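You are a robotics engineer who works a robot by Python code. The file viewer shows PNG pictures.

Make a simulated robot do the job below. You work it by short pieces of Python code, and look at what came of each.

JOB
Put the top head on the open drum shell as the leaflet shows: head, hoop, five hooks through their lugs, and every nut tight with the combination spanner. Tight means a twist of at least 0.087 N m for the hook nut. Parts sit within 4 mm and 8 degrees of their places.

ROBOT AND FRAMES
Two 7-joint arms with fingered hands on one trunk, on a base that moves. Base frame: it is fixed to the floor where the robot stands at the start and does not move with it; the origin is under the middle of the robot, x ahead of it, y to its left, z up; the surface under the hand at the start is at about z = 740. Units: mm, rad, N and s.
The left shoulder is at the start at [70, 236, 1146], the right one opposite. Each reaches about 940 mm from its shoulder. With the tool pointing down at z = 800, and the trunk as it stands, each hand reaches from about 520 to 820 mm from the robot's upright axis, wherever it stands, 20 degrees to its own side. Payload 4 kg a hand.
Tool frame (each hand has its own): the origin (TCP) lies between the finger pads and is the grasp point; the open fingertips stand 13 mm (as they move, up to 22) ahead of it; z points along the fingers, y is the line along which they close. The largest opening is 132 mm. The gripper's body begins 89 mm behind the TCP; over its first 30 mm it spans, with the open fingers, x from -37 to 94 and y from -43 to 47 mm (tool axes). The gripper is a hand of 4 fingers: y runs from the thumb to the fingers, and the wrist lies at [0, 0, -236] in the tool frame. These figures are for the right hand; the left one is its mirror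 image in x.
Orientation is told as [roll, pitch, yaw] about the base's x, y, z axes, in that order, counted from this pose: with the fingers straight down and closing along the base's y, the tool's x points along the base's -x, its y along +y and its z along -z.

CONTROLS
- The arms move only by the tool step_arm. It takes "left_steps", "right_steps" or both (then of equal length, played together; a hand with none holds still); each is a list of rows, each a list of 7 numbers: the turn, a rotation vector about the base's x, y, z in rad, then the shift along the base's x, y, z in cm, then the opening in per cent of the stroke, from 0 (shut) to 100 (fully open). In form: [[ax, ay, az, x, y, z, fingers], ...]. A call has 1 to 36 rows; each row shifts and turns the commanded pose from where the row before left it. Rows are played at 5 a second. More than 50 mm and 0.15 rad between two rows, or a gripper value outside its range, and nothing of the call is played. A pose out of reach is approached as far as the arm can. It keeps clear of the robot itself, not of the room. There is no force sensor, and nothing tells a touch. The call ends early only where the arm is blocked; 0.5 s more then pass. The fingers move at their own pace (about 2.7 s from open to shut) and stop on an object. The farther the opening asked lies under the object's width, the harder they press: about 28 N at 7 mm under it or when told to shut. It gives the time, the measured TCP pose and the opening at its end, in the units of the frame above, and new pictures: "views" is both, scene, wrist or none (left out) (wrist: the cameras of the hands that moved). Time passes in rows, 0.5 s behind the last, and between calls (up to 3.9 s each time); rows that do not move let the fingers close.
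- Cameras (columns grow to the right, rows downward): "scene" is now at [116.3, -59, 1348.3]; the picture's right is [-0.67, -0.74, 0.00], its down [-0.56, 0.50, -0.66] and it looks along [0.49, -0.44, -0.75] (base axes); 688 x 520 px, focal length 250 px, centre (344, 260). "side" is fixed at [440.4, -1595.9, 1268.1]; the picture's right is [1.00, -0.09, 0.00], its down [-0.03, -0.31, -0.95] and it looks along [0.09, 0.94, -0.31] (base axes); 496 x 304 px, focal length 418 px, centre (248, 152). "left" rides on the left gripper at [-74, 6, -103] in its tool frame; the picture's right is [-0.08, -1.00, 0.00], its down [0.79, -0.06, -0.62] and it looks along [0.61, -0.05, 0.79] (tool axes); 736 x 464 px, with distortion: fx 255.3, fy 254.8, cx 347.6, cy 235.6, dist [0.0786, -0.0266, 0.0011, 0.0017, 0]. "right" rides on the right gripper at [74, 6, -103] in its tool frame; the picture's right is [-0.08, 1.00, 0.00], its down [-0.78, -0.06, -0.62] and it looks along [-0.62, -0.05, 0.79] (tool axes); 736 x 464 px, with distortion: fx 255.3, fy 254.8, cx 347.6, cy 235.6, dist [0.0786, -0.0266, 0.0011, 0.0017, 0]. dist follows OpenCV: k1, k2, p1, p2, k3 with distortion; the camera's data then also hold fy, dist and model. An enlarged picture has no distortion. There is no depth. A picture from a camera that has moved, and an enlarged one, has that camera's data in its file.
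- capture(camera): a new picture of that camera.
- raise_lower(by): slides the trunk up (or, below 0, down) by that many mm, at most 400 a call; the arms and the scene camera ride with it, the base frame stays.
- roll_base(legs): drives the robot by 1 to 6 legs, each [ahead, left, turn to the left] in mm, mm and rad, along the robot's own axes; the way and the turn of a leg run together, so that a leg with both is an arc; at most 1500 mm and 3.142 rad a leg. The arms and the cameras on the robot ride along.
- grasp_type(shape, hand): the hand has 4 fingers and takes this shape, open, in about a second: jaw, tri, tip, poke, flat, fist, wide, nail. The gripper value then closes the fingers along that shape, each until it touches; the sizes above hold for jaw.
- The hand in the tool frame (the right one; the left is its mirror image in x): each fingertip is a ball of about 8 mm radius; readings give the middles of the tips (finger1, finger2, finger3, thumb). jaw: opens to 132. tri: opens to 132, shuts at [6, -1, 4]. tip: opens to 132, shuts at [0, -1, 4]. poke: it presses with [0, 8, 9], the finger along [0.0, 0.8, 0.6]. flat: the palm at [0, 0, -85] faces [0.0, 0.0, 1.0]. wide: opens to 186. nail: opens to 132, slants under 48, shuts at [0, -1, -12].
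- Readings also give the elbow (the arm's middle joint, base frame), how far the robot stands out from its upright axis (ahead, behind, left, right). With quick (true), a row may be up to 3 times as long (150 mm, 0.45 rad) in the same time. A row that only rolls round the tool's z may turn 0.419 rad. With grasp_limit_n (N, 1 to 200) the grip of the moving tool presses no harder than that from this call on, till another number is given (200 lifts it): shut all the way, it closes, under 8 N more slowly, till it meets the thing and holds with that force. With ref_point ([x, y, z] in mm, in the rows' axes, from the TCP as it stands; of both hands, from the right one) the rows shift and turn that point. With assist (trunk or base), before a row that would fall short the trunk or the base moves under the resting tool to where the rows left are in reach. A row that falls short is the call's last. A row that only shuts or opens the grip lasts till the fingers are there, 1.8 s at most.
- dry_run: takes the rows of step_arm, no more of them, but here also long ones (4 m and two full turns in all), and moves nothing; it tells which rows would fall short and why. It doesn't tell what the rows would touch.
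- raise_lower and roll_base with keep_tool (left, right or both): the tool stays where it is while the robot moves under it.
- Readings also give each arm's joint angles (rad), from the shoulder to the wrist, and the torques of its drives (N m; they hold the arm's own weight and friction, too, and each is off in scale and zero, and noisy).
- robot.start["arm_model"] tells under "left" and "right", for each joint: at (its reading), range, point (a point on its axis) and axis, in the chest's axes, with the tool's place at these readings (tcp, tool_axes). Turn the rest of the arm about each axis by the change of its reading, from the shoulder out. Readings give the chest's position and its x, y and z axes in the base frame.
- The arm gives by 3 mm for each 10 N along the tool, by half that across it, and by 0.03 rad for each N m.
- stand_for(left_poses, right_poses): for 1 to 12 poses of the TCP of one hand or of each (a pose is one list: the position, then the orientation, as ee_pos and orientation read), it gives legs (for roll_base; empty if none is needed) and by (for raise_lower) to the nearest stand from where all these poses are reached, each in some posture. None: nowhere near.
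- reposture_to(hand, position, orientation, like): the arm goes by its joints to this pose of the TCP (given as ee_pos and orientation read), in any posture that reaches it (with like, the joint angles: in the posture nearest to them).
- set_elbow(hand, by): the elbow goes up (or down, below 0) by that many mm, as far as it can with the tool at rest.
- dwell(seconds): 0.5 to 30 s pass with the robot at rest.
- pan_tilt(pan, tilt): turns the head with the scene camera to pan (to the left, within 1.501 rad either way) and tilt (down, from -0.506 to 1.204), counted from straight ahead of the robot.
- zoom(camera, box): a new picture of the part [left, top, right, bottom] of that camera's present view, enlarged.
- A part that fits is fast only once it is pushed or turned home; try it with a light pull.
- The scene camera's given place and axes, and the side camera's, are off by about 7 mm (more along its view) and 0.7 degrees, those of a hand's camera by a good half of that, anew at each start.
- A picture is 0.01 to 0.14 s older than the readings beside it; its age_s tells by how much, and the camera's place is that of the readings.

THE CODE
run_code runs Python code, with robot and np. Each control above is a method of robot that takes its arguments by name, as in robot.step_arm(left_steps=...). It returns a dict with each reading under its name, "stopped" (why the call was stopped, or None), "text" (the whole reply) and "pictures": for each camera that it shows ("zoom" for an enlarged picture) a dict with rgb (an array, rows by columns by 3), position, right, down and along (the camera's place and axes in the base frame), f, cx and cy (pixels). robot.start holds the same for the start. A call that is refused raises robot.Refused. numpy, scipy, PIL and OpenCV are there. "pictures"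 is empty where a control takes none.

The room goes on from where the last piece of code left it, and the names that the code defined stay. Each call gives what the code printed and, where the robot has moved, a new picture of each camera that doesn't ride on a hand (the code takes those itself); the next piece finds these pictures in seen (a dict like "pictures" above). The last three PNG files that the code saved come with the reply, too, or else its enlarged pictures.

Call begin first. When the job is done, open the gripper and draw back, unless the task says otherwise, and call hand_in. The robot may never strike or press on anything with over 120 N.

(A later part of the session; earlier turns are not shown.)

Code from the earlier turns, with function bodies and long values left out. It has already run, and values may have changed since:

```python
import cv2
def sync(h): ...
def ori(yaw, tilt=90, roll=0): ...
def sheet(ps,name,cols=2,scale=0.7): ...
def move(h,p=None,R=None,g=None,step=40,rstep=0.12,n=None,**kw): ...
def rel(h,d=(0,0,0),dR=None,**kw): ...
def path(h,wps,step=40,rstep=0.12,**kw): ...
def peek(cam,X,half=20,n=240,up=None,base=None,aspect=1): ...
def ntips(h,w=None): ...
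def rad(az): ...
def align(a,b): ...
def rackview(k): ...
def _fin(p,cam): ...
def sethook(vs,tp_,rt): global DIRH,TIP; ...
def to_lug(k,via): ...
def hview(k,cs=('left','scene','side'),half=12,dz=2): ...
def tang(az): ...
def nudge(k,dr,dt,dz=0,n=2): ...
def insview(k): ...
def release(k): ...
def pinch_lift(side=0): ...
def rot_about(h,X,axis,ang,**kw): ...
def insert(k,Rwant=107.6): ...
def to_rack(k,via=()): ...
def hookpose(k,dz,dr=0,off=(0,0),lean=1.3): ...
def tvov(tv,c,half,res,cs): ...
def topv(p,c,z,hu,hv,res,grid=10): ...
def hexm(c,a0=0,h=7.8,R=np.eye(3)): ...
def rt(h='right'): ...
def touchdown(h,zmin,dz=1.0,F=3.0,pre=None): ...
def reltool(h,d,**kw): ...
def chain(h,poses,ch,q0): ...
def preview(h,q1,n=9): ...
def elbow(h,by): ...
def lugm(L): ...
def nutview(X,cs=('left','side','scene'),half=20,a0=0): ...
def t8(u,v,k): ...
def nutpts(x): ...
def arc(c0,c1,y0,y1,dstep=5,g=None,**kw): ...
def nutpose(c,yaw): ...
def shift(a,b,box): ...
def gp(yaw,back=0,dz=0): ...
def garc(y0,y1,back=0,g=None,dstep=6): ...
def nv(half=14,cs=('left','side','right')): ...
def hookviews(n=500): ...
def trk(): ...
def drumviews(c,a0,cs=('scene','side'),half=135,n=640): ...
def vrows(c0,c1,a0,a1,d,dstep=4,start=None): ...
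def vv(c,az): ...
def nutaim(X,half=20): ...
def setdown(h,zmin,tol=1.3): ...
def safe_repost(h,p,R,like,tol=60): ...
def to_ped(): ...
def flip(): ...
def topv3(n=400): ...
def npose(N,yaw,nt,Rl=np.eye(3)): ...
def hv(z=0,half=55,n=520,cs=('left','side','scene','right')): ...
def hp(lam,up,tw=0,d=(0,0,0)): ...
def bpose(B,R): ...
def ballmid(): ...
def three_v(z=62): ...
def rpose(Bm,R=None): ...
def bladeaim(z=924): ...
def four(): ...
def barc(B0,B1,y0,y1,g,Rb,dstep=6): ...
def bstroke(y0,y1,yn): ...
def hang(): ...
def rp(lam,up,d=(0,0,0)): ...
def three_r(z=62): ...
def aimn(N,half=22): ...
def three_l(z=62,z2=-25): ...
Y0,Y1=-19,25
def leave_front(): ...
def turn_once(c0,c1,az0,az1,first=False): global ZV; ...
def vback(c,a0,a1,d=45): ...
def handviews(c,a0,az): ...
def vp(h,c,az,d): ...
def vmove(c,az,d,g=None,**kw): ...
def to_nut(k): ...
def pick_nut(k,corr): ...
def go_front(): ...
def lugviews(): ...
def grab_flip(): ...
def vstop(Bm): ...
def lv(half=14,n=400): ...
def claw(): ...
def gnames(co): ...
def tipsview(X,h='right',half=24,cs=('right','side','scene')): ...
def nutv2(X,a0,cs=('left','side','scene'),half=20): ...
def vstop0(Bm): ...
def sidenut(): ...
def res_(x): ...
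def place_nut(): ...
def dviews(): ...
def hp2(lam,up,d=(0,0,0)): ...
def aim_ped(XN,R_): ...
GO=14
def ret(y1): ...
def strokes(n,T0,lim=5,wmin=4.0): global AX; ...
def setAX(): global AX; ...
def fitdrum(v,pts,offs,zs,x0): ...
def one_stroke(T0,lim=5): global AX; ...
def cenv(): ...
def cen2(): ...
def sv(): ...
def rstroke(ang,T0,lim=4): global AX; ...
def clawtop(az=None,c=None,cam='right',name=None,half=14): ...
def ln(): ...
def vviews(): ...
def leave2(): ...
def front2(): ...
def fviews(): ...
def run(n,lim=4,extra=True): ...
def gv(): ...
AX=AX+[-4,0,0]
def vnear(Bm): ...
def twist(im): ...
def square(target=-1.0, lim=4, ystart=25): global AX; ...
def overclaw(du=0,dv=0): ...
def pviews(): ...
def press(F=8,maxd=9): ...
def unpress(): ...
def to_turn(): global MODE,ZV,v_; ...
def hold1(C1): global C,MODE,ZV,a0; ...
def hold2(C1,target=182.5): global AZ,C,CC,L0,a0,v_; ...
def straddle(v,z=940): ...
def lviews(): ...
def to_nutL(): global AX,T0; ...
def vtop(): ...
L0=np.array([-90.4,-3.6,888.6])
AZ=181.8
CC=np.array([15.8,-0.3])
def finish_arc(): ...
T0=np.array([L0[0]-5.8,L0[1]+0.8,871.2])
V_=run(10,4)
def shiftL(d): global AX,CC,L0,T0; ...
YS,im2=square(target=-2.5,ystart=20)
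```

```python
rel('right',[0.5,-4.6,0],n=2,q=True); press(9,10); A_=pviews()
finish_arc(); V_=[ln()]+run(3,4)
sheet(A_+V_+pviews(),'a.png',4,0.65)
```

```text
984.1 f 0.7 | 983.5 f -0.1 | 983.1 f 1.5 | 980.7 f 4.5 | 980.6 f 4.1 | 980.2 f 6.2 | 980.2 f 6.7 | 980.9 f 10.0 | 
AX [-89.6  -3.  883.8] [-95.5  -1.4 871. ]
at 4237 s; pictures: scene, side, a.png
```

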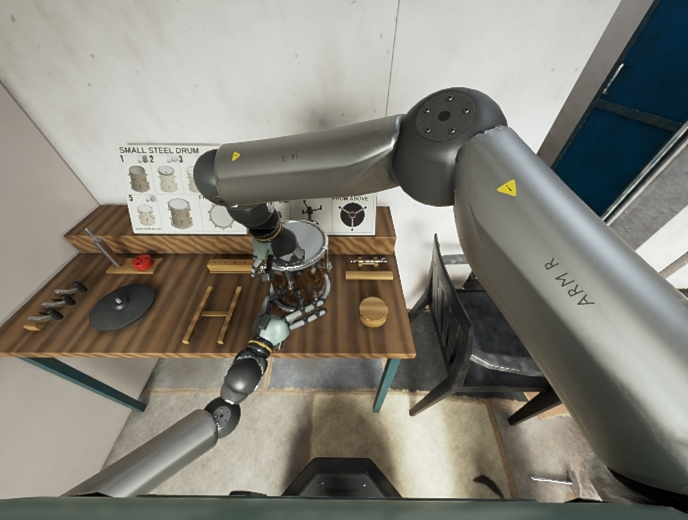

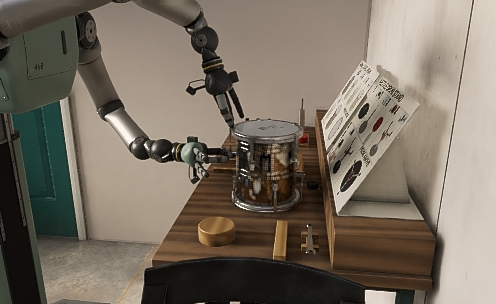

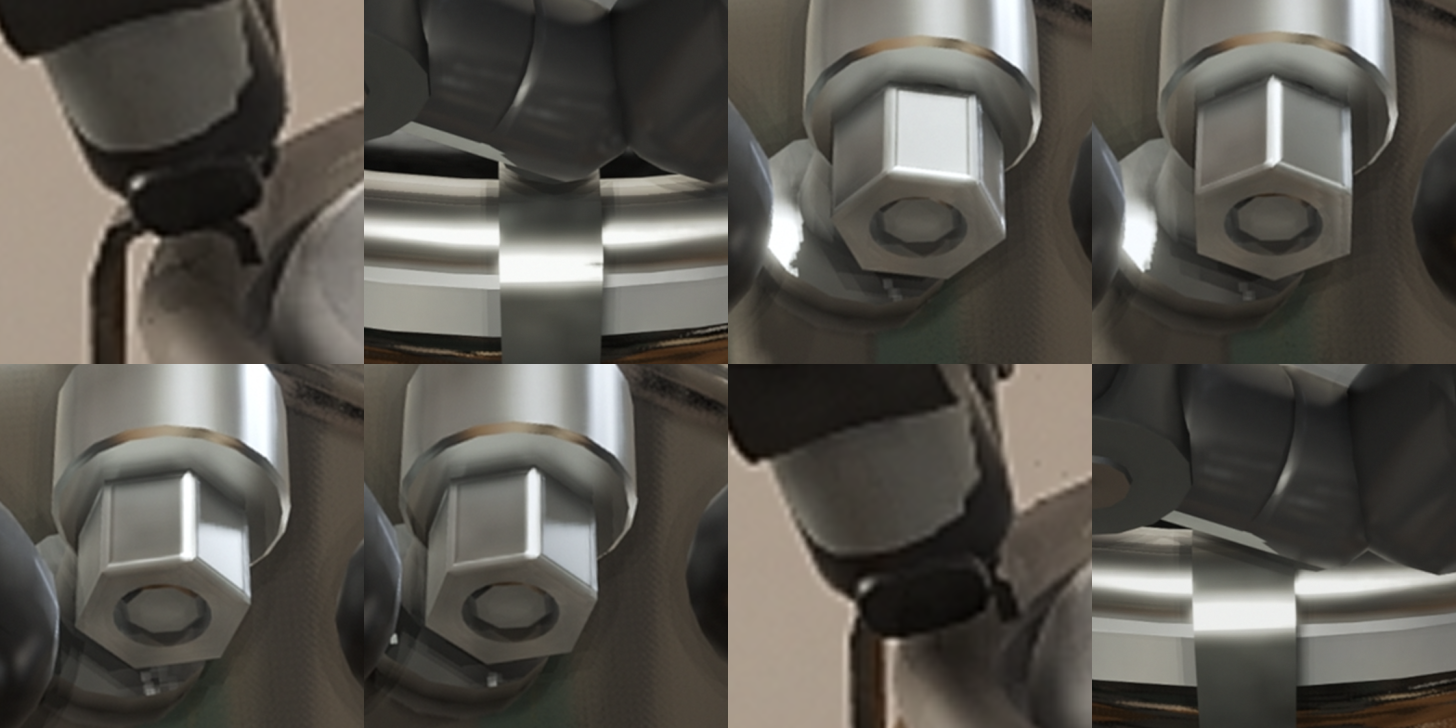

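```python
unpress(); print(twist(clawtop())); sheet(fviews(),'a.png',4,1)
```

```text
(np.float64(1.1389901163477771), np.float64(-0.5181720230386646), np.float64(-1.675))
at 4239 s; pictures: scene, side, a.png
```

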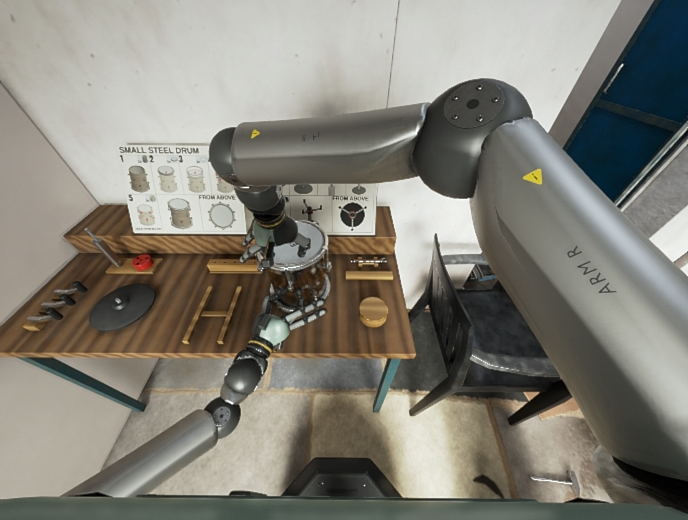

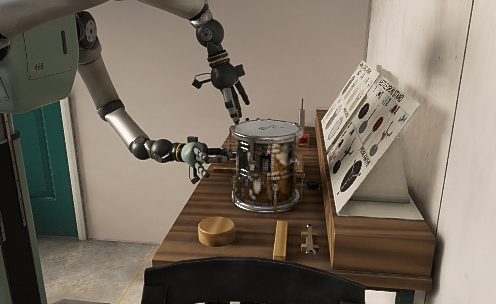

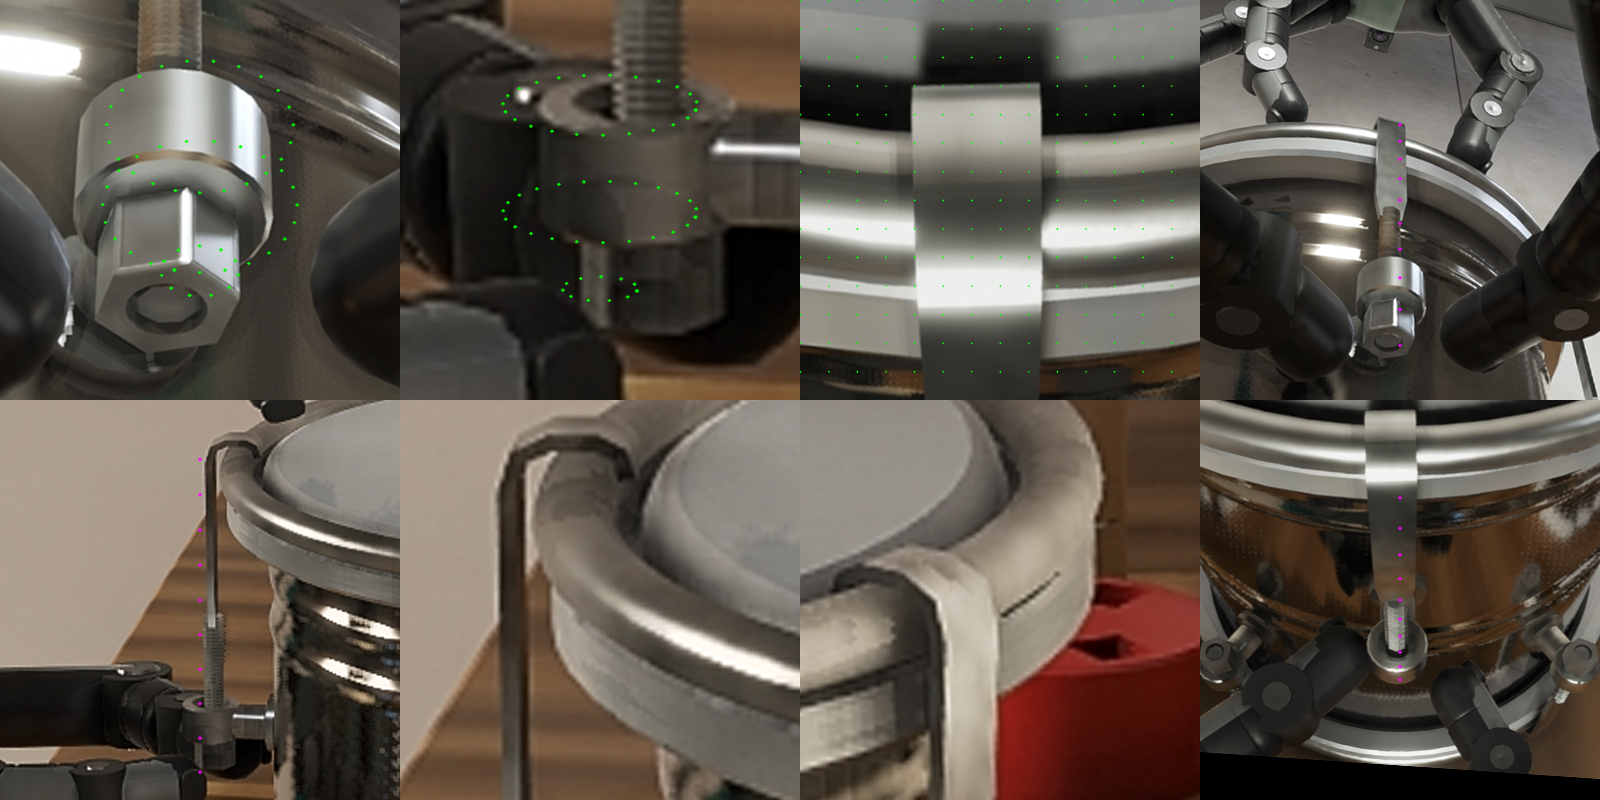

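```python
C=np.array([19.0,1.0]); a0=181.5
to_turn()
```

```text
q [ 0.04  1.37 -1.26  2.22  1.02  0.13 -0.8 ] e 0.0 dev 7
left pos [-199.5  111.5  950.5] rpy [-178.9   86.   -24. ] w 41.7 | err [0.5 1.5 0.5] [ 0.1 -0.  -0.1] g 31 q [ 0.    1.38 -1.23  2.22  1.02  0.14 -0.8 ] t 4246.1
base (array([-553.571, -136.696]), np.float64(-0.028647889756541187))
left pos [-67.7 253.6 999.5] rpy [  0.3  50.2 110.4] w 41.7 | err [0. 0. 0.] [0. 0. 0.] g 31 q [-0.15  1.96 -0.34  1.82 -0.23  0.86 -0.48] t 4250.7
right pos [ -30.  -214.1 1001. ] rpy [ -0.1 -38.1  50.2] w 40.5 | err [0. 0. 0.] [0. 0. 0.] g 31 q [ 2.05  0.86 -2.08  2.23 -0.67 -0.14  0.44] t 4250.7
q [ 1.22  1.57 -1.24  1.77 -1.    0.71 -0.82] e 0.0 dev 45
left pos [-69.7 250.1 999.8] rpy [  0.   50.1 109.9] w 41.7 | err [ 0.3  0.1 -0.2] [-0.1 -0.  -0.1] g 31 q [ 0.82  1.58 -0.85  1.77 -0.99  0.72 -0.82] t 4253.9
at 4262 s; pictures: scene, side, a.png
```

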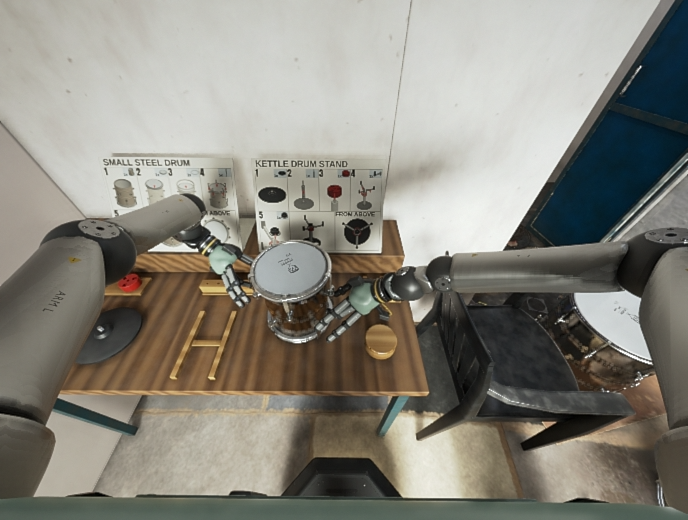

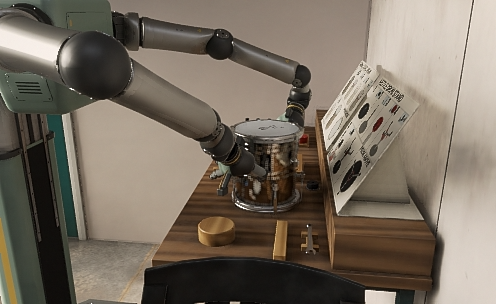

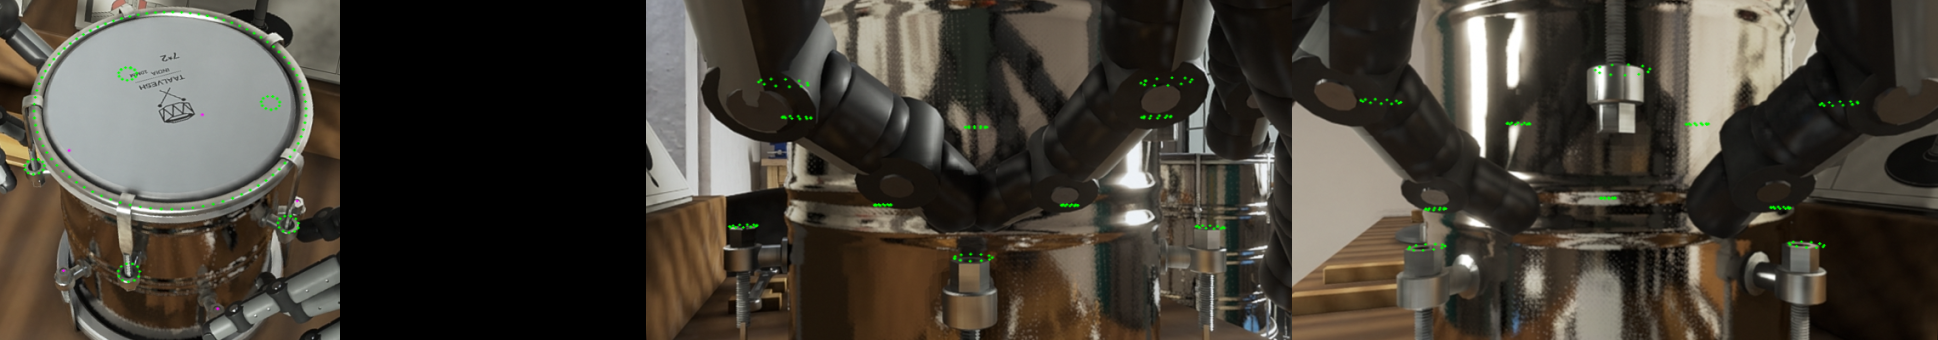

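```python
a0=181.0; hold1([6.0,2.3])
```

```text
at 4281 s; pictures: scene, side, a.png
```

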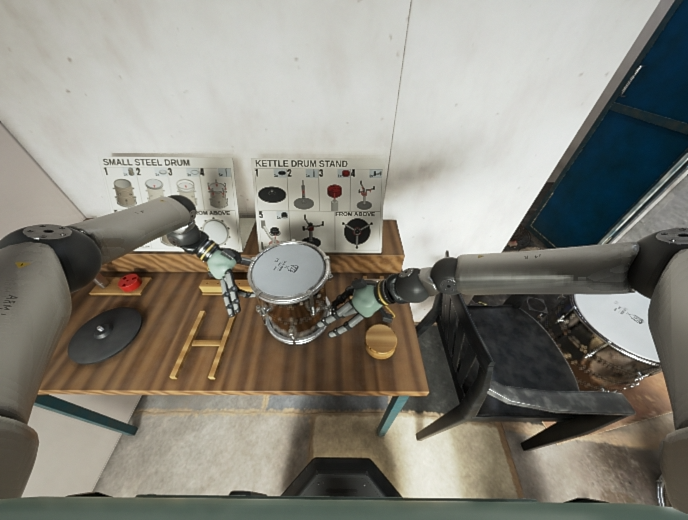

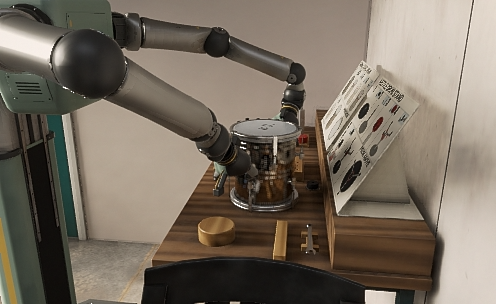

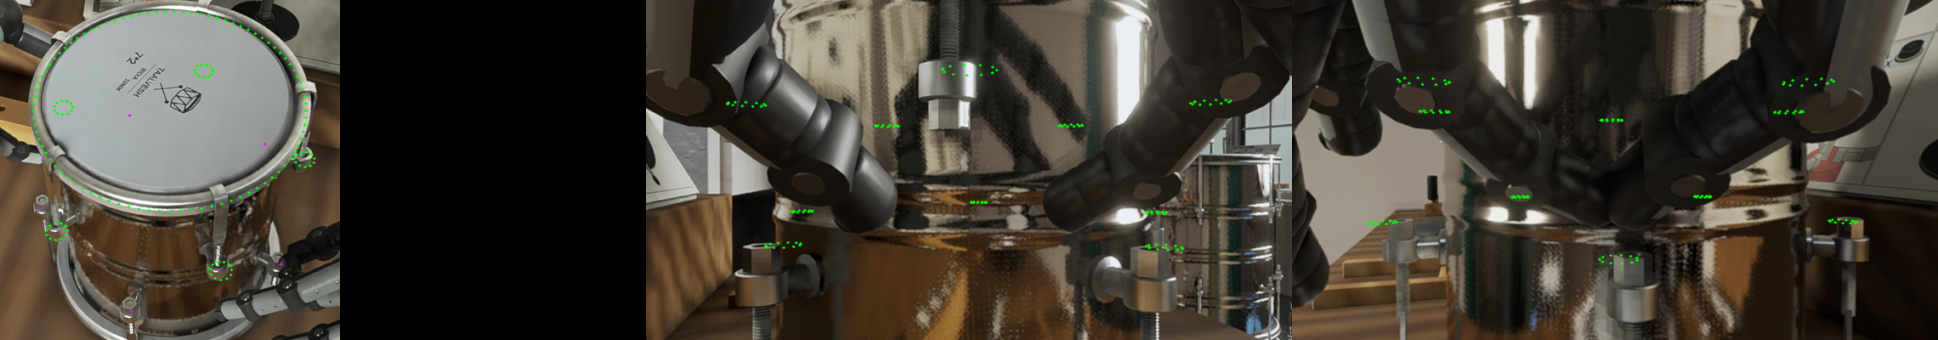

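```python
C=np.array([11.3,3.8]); a0=145.3
hold2([0.0,1.5],183.5); front2(); sheet(fviews(),'a.png',4,1); print(twist(clawtop()))
```

```text
[-102.102   -3.489  888.6  ]
base (array([-651.634, -143.807]), np.float64(0.14323944878270595))
left pos [-181.7  162.2  904.3] rpy [  0.1  50.  112.2] w 40.5 | err [0. 0. 0.] [0. 0. 0.] g 31 q [ 0.85  1.54 -1.18  1.95 -0.62  0.47 -0.69] t 4301.0
right pos [ -89.1 -299.3 1029.8] rpy [ -0.1 -35.1  54.7] w 29.2 | err [0. 0. 0.] [0. 0. 0.] g 22 q [ 2.12  0.98 -2.08  2.04 -0.77  0.17  0.18] t 4301.0
q [-0.27  1.32 -0.88  2.24  0.91  0.14 -0.83] e 0.0 dev 7
left pos [-199.9  110.   950.6] rpy [177.6  85.9 -27.5] w 19.0 | err [0.1 0.  0.6] [-0.2  0.  -0.1] g 15 q [-0.26  1.33 -0.92  2.24  0.93  0.15 -0.82] t 4306.2
right pos [-79.2  -1.9 994.6] rpy [ -0.4 -18.    3.8] w 58.0 | err [-0.7  0.7 -1.6] [-0.4 -0.1  0.1] g 45 q [ 1.99 -0.23 -1.93  1.28 -1.22  0.2   1.47] t 4312.5
(np.float64(-0.6089811692656348), np.float64(1.2555044572728387), np.float64(-2.7))
at 4312 s; pictures: scene, side, b.png, a.png
```

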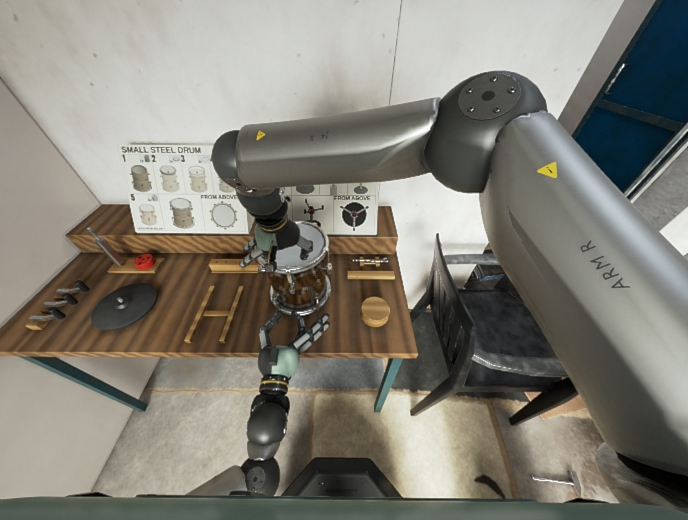

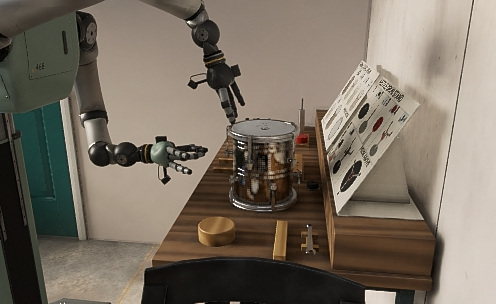

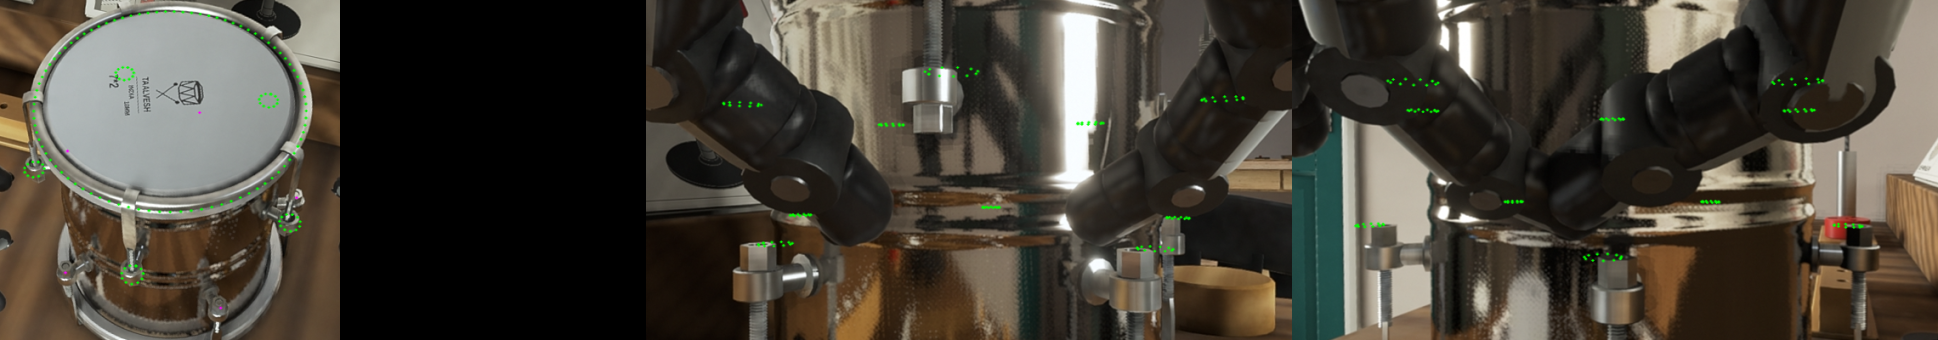

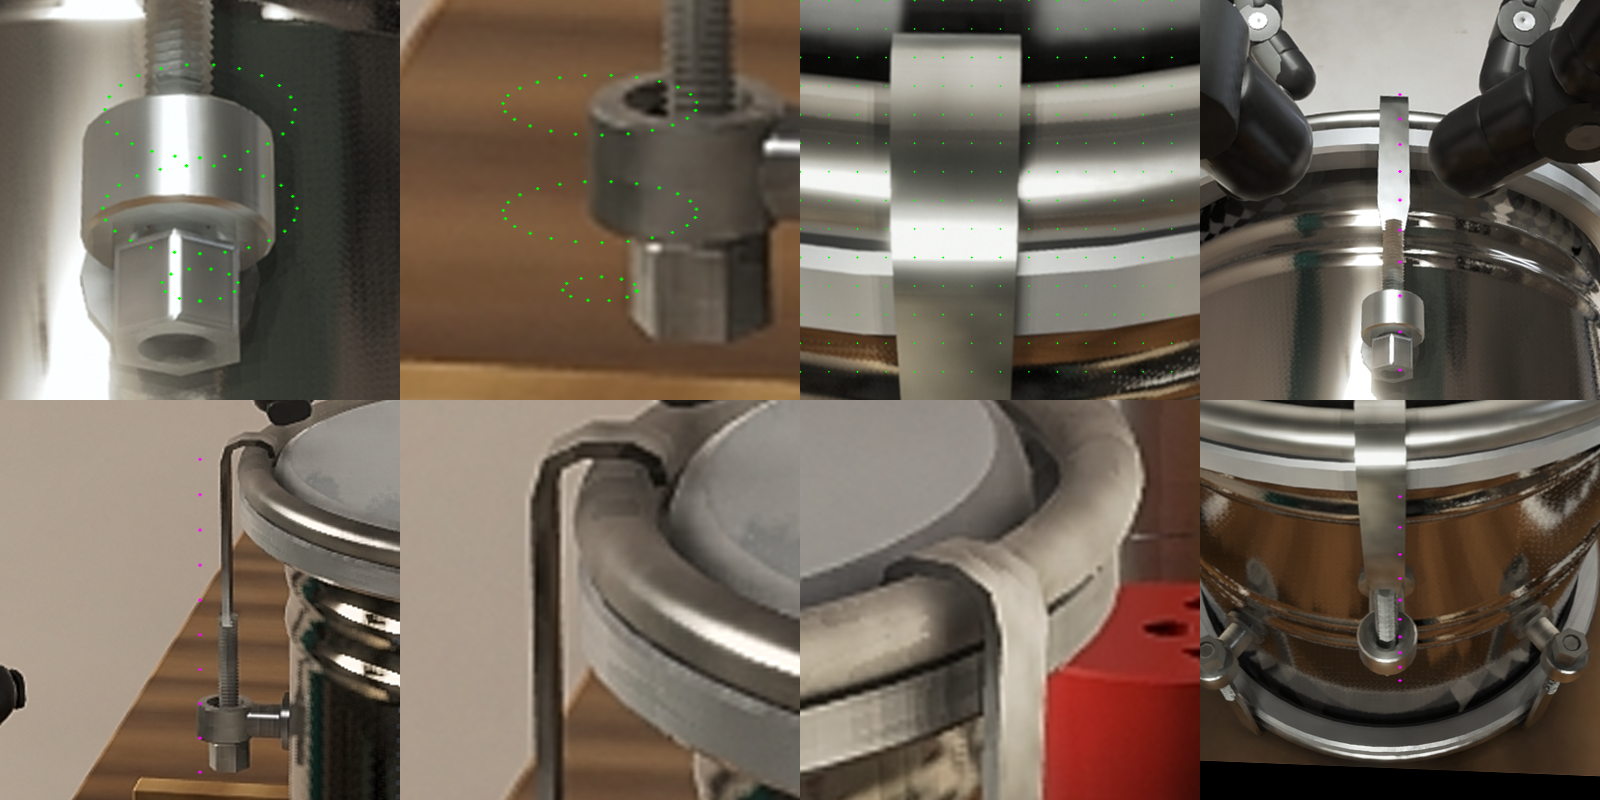

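```python
L0=np.array([-95.5,-1.2,888.6]); AZ=182.8; CC=np.array([10.7,4.0])
sync('right'); move('right',*rpose([L0[0]+25,L0[1],992],ori(AZ-180,72,0)),g=45,step=10,rstep=0.08,q=True)
to_nutL(); T0=np.array([L0[0]-4.7,L0[1]+0.8,871.0])
overclaw(0.8,-0.5); rot_about('right',ntips('right')[0]-[0,0,8],rad(AZ-180),-6,q=True)
sheet(pviews()+[ln(),peek('side',L0+[0,0,-10],14,560)],'a.png',4,0.8)
```

```text
left pos [-101.7   -0.8  871. ] rpy [179.2  86.2 -19.7] w 17.3 | err [ 0.6 -1.   0.5] [0.  0.2 0.2] g 14 q [-0.    0.73 -0.92  1.91  0.69  0.01 -1.08] t 4316.5
right pos [-89.   -8.6 983.6] rpy [  0.2 -18.2   2.5] w 0.0 | err [-0.1 -1.3  0.6] [ 0.2 -0.2 -0.2] g 0 q [ 1.97 -0.2  -1.92  1.35 -1.22  0.16  1.52] t 4321.9
at 4323 s; pictures: scene, side, a.png
```

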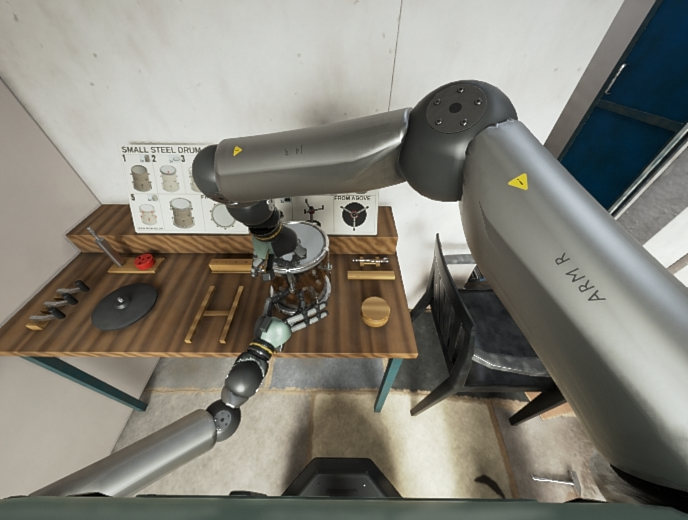

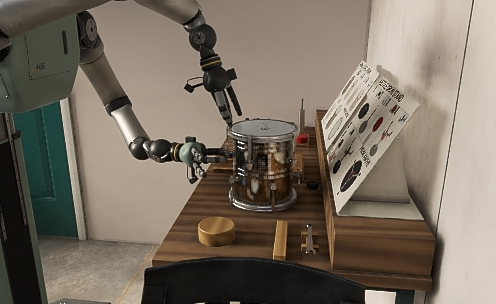

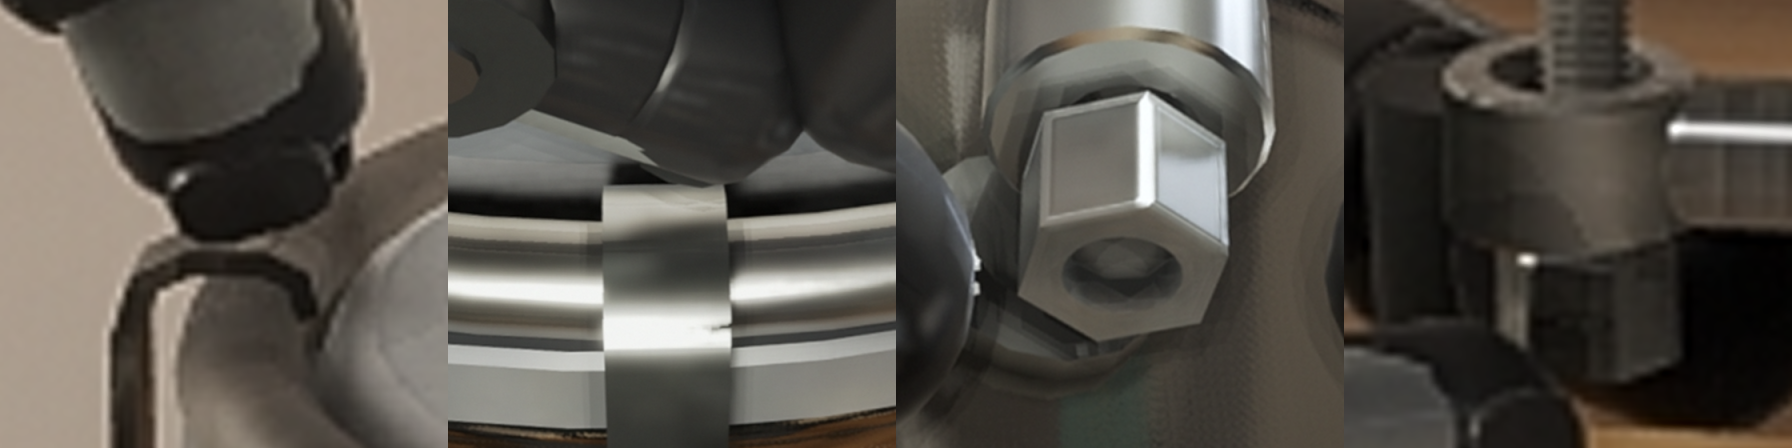

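```python
rel('right',[1.5,4.4,0],n=2,q=True); press(9,10); A_=pviews()
V_=run(10,4)
sheet(A_+V_+pviews()+[peek('side',L0+[0,0,-10],14,560)],'a.png',5,0.65)
```

```text
982.1 f -0.5 | 982.2 f -0.6 | 982.0 f 1.3 | 980.6 f 3.7 | 980.6 f 2.8 | 980.3 f 4.4 | 981.1 f 8.1 | 
AX [-96.6   0.4 876.2] [-99.7   0.4 868.4]
at 4397 s; pictures: scene, side, a.png
```

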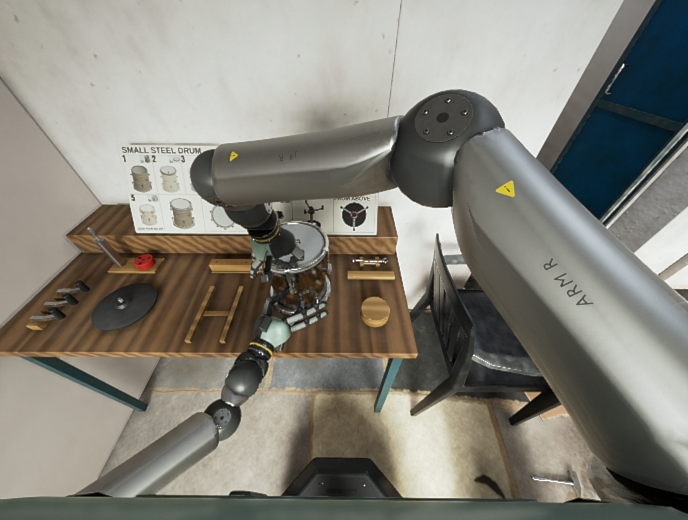

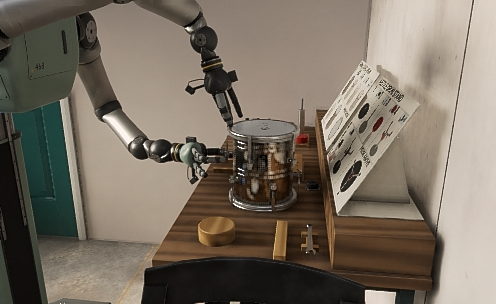

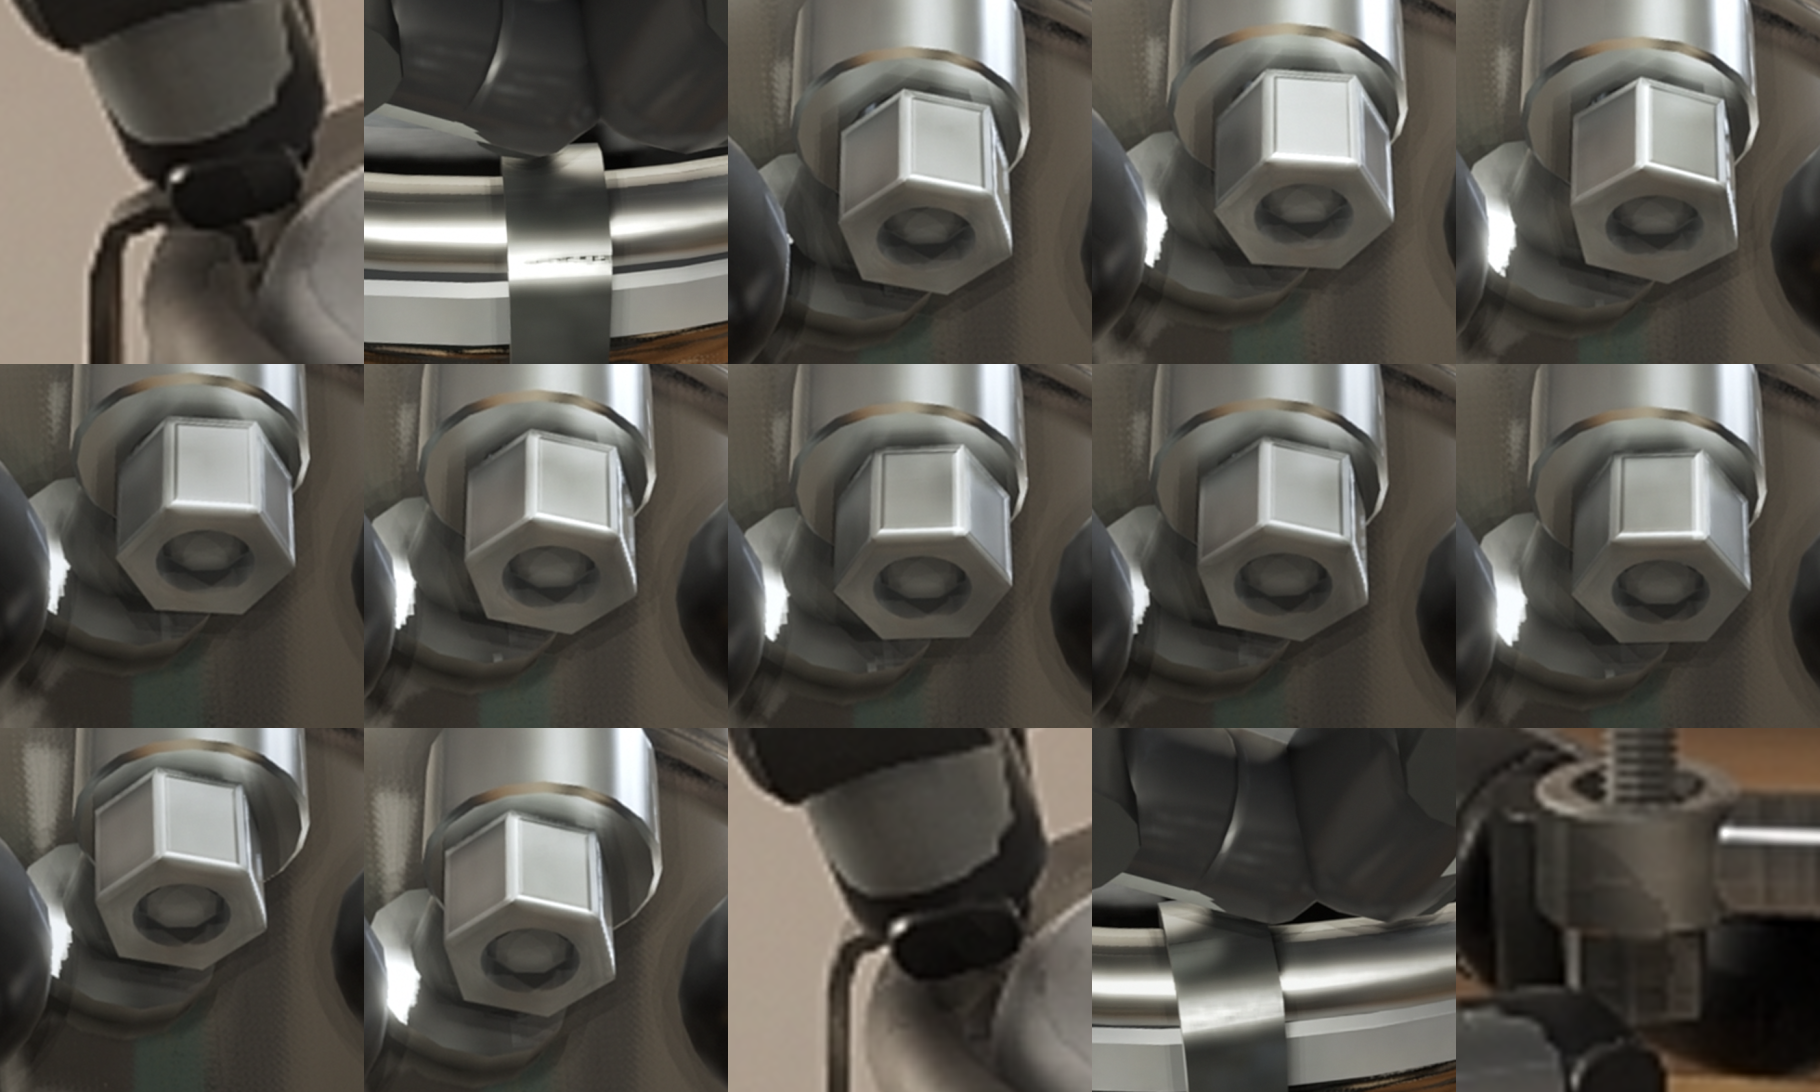

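```python
unpress(); print(twist(clawtop())); sheet(fviews(),'a.png',4,1)
```

```text
(np.float64(7.476137936917855), np.float64(0.2938984759776585), np.float64(-4.85))
at 4399 s; pictures: scene, side, a.png
```

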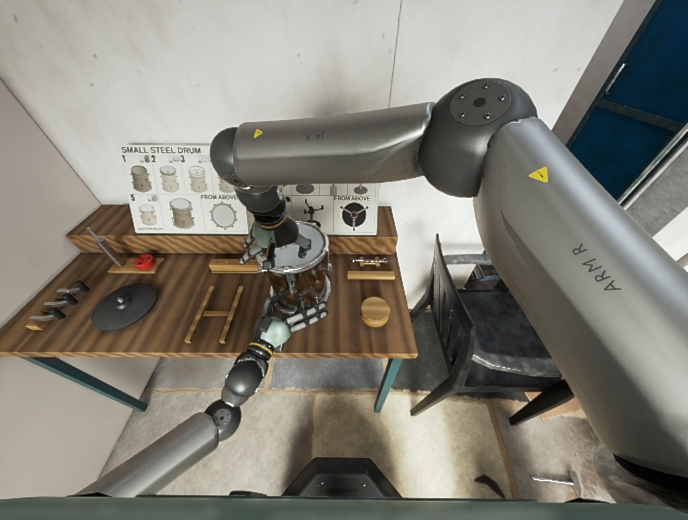

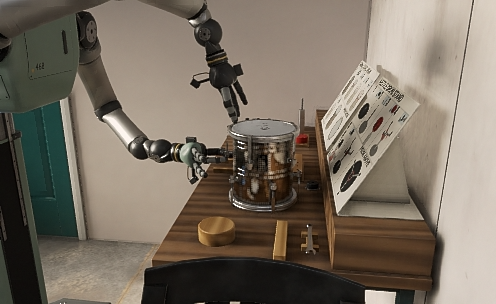

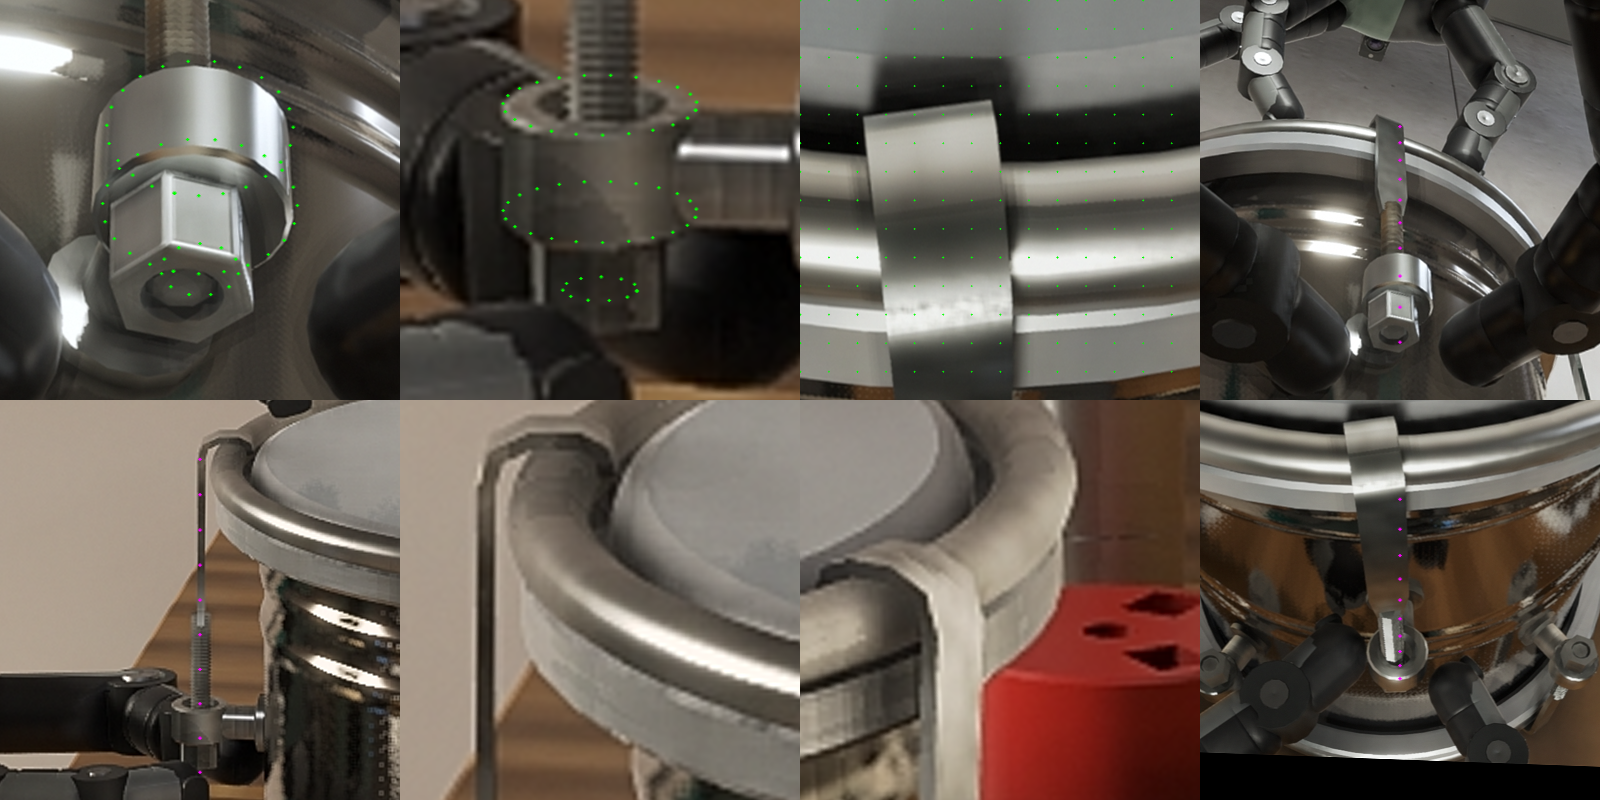

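```python
T0=np.array([L0[0]-5.0,L0[1]+0.8,871.5])
V_=run(7,3); im_=clawtop(); print(twist(im_))
sheet(V_+[im_,peek('side',L0+[0,0,-10],14,560),peek('right',L0+[0,0,30],45,560)],'a.png',5,0.65)
```

```text
AX [-96.2  -0.7 881.3] [-101.2   -0.   870.4]
(nan, nan, nan)
at 4449 s; pictures: scene, side, a.png
```

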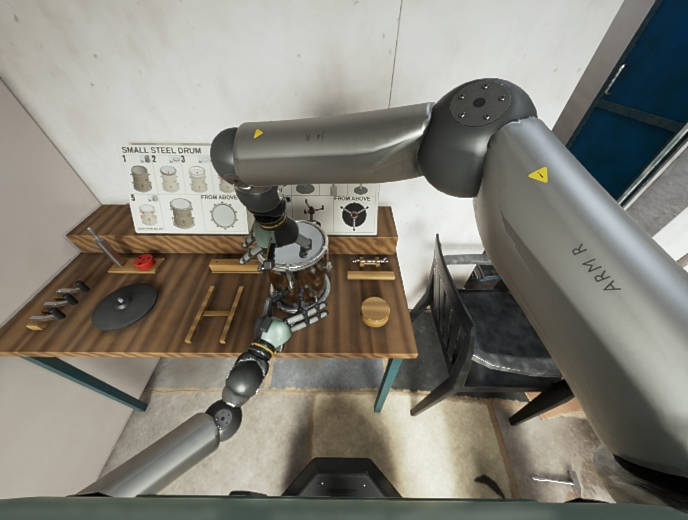

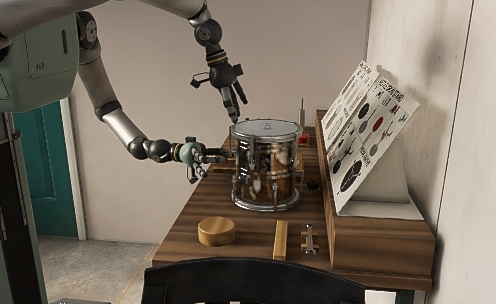

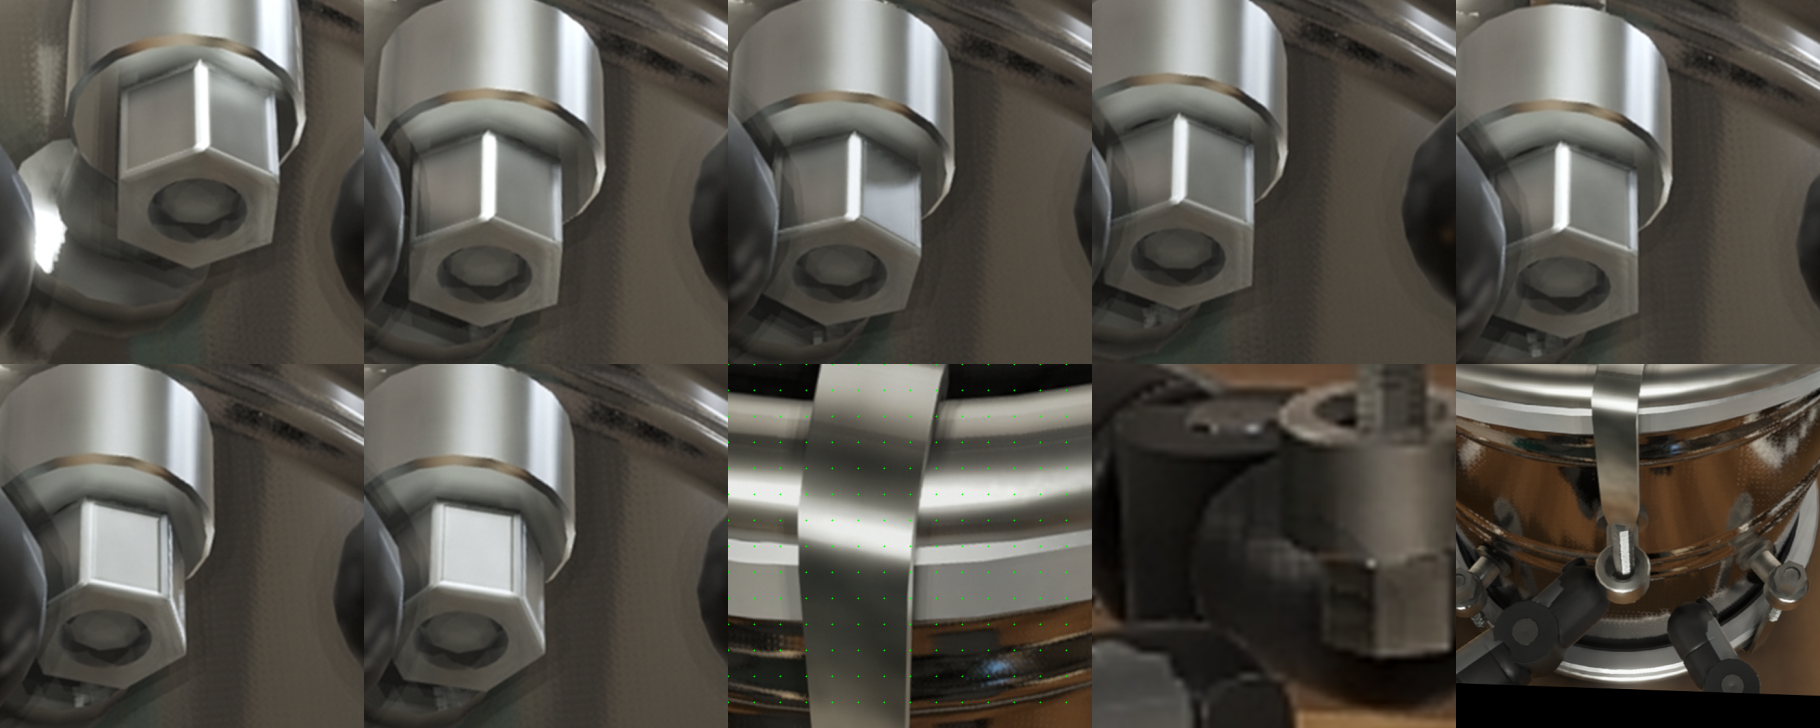

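```python
shiftL([6.9,3.7]); AZ=181.5; CC=L0[:2]-rad(AZ)[:2]*106.3
sync('right'); move('right',*rpose([L0[0]+25,L0[1],992],ori(AZ-180,72,0)),g=45,step=10,rstep=0.08,q=True)
def barx():
    v=peek('side',L0+[0,0,-8],16,400); g=cv2.cvtColor(v['rgb'],cv2.COLOR_RGB2GRAY); m=(g[110:200,170:]>190).astype(np.uint8)
    n,lab,st,ce=cv2.connectedComponentsWithStats(m)
    c=[i for i in range(1,n) if st[i,2]>25 and st[i,2]>2*st[i,3]]
    if not c: return v,np.nan,np.nan
    i=max(c,key=lambda i:st[i,4]); return v,st[i,0]+170,ce[i,1]+110
v,bx,by=barx(); print(bx,by); print(twist(clawtop()))
sheet(fviews(),'a.png',4,1)
```

```text
287 150.60931435963778
(np.float64(-9.879273159909724), np.float64(0.9044004242231752), np.float64(1.225))
at 4450 s; pictures: scene, side, a.png
```

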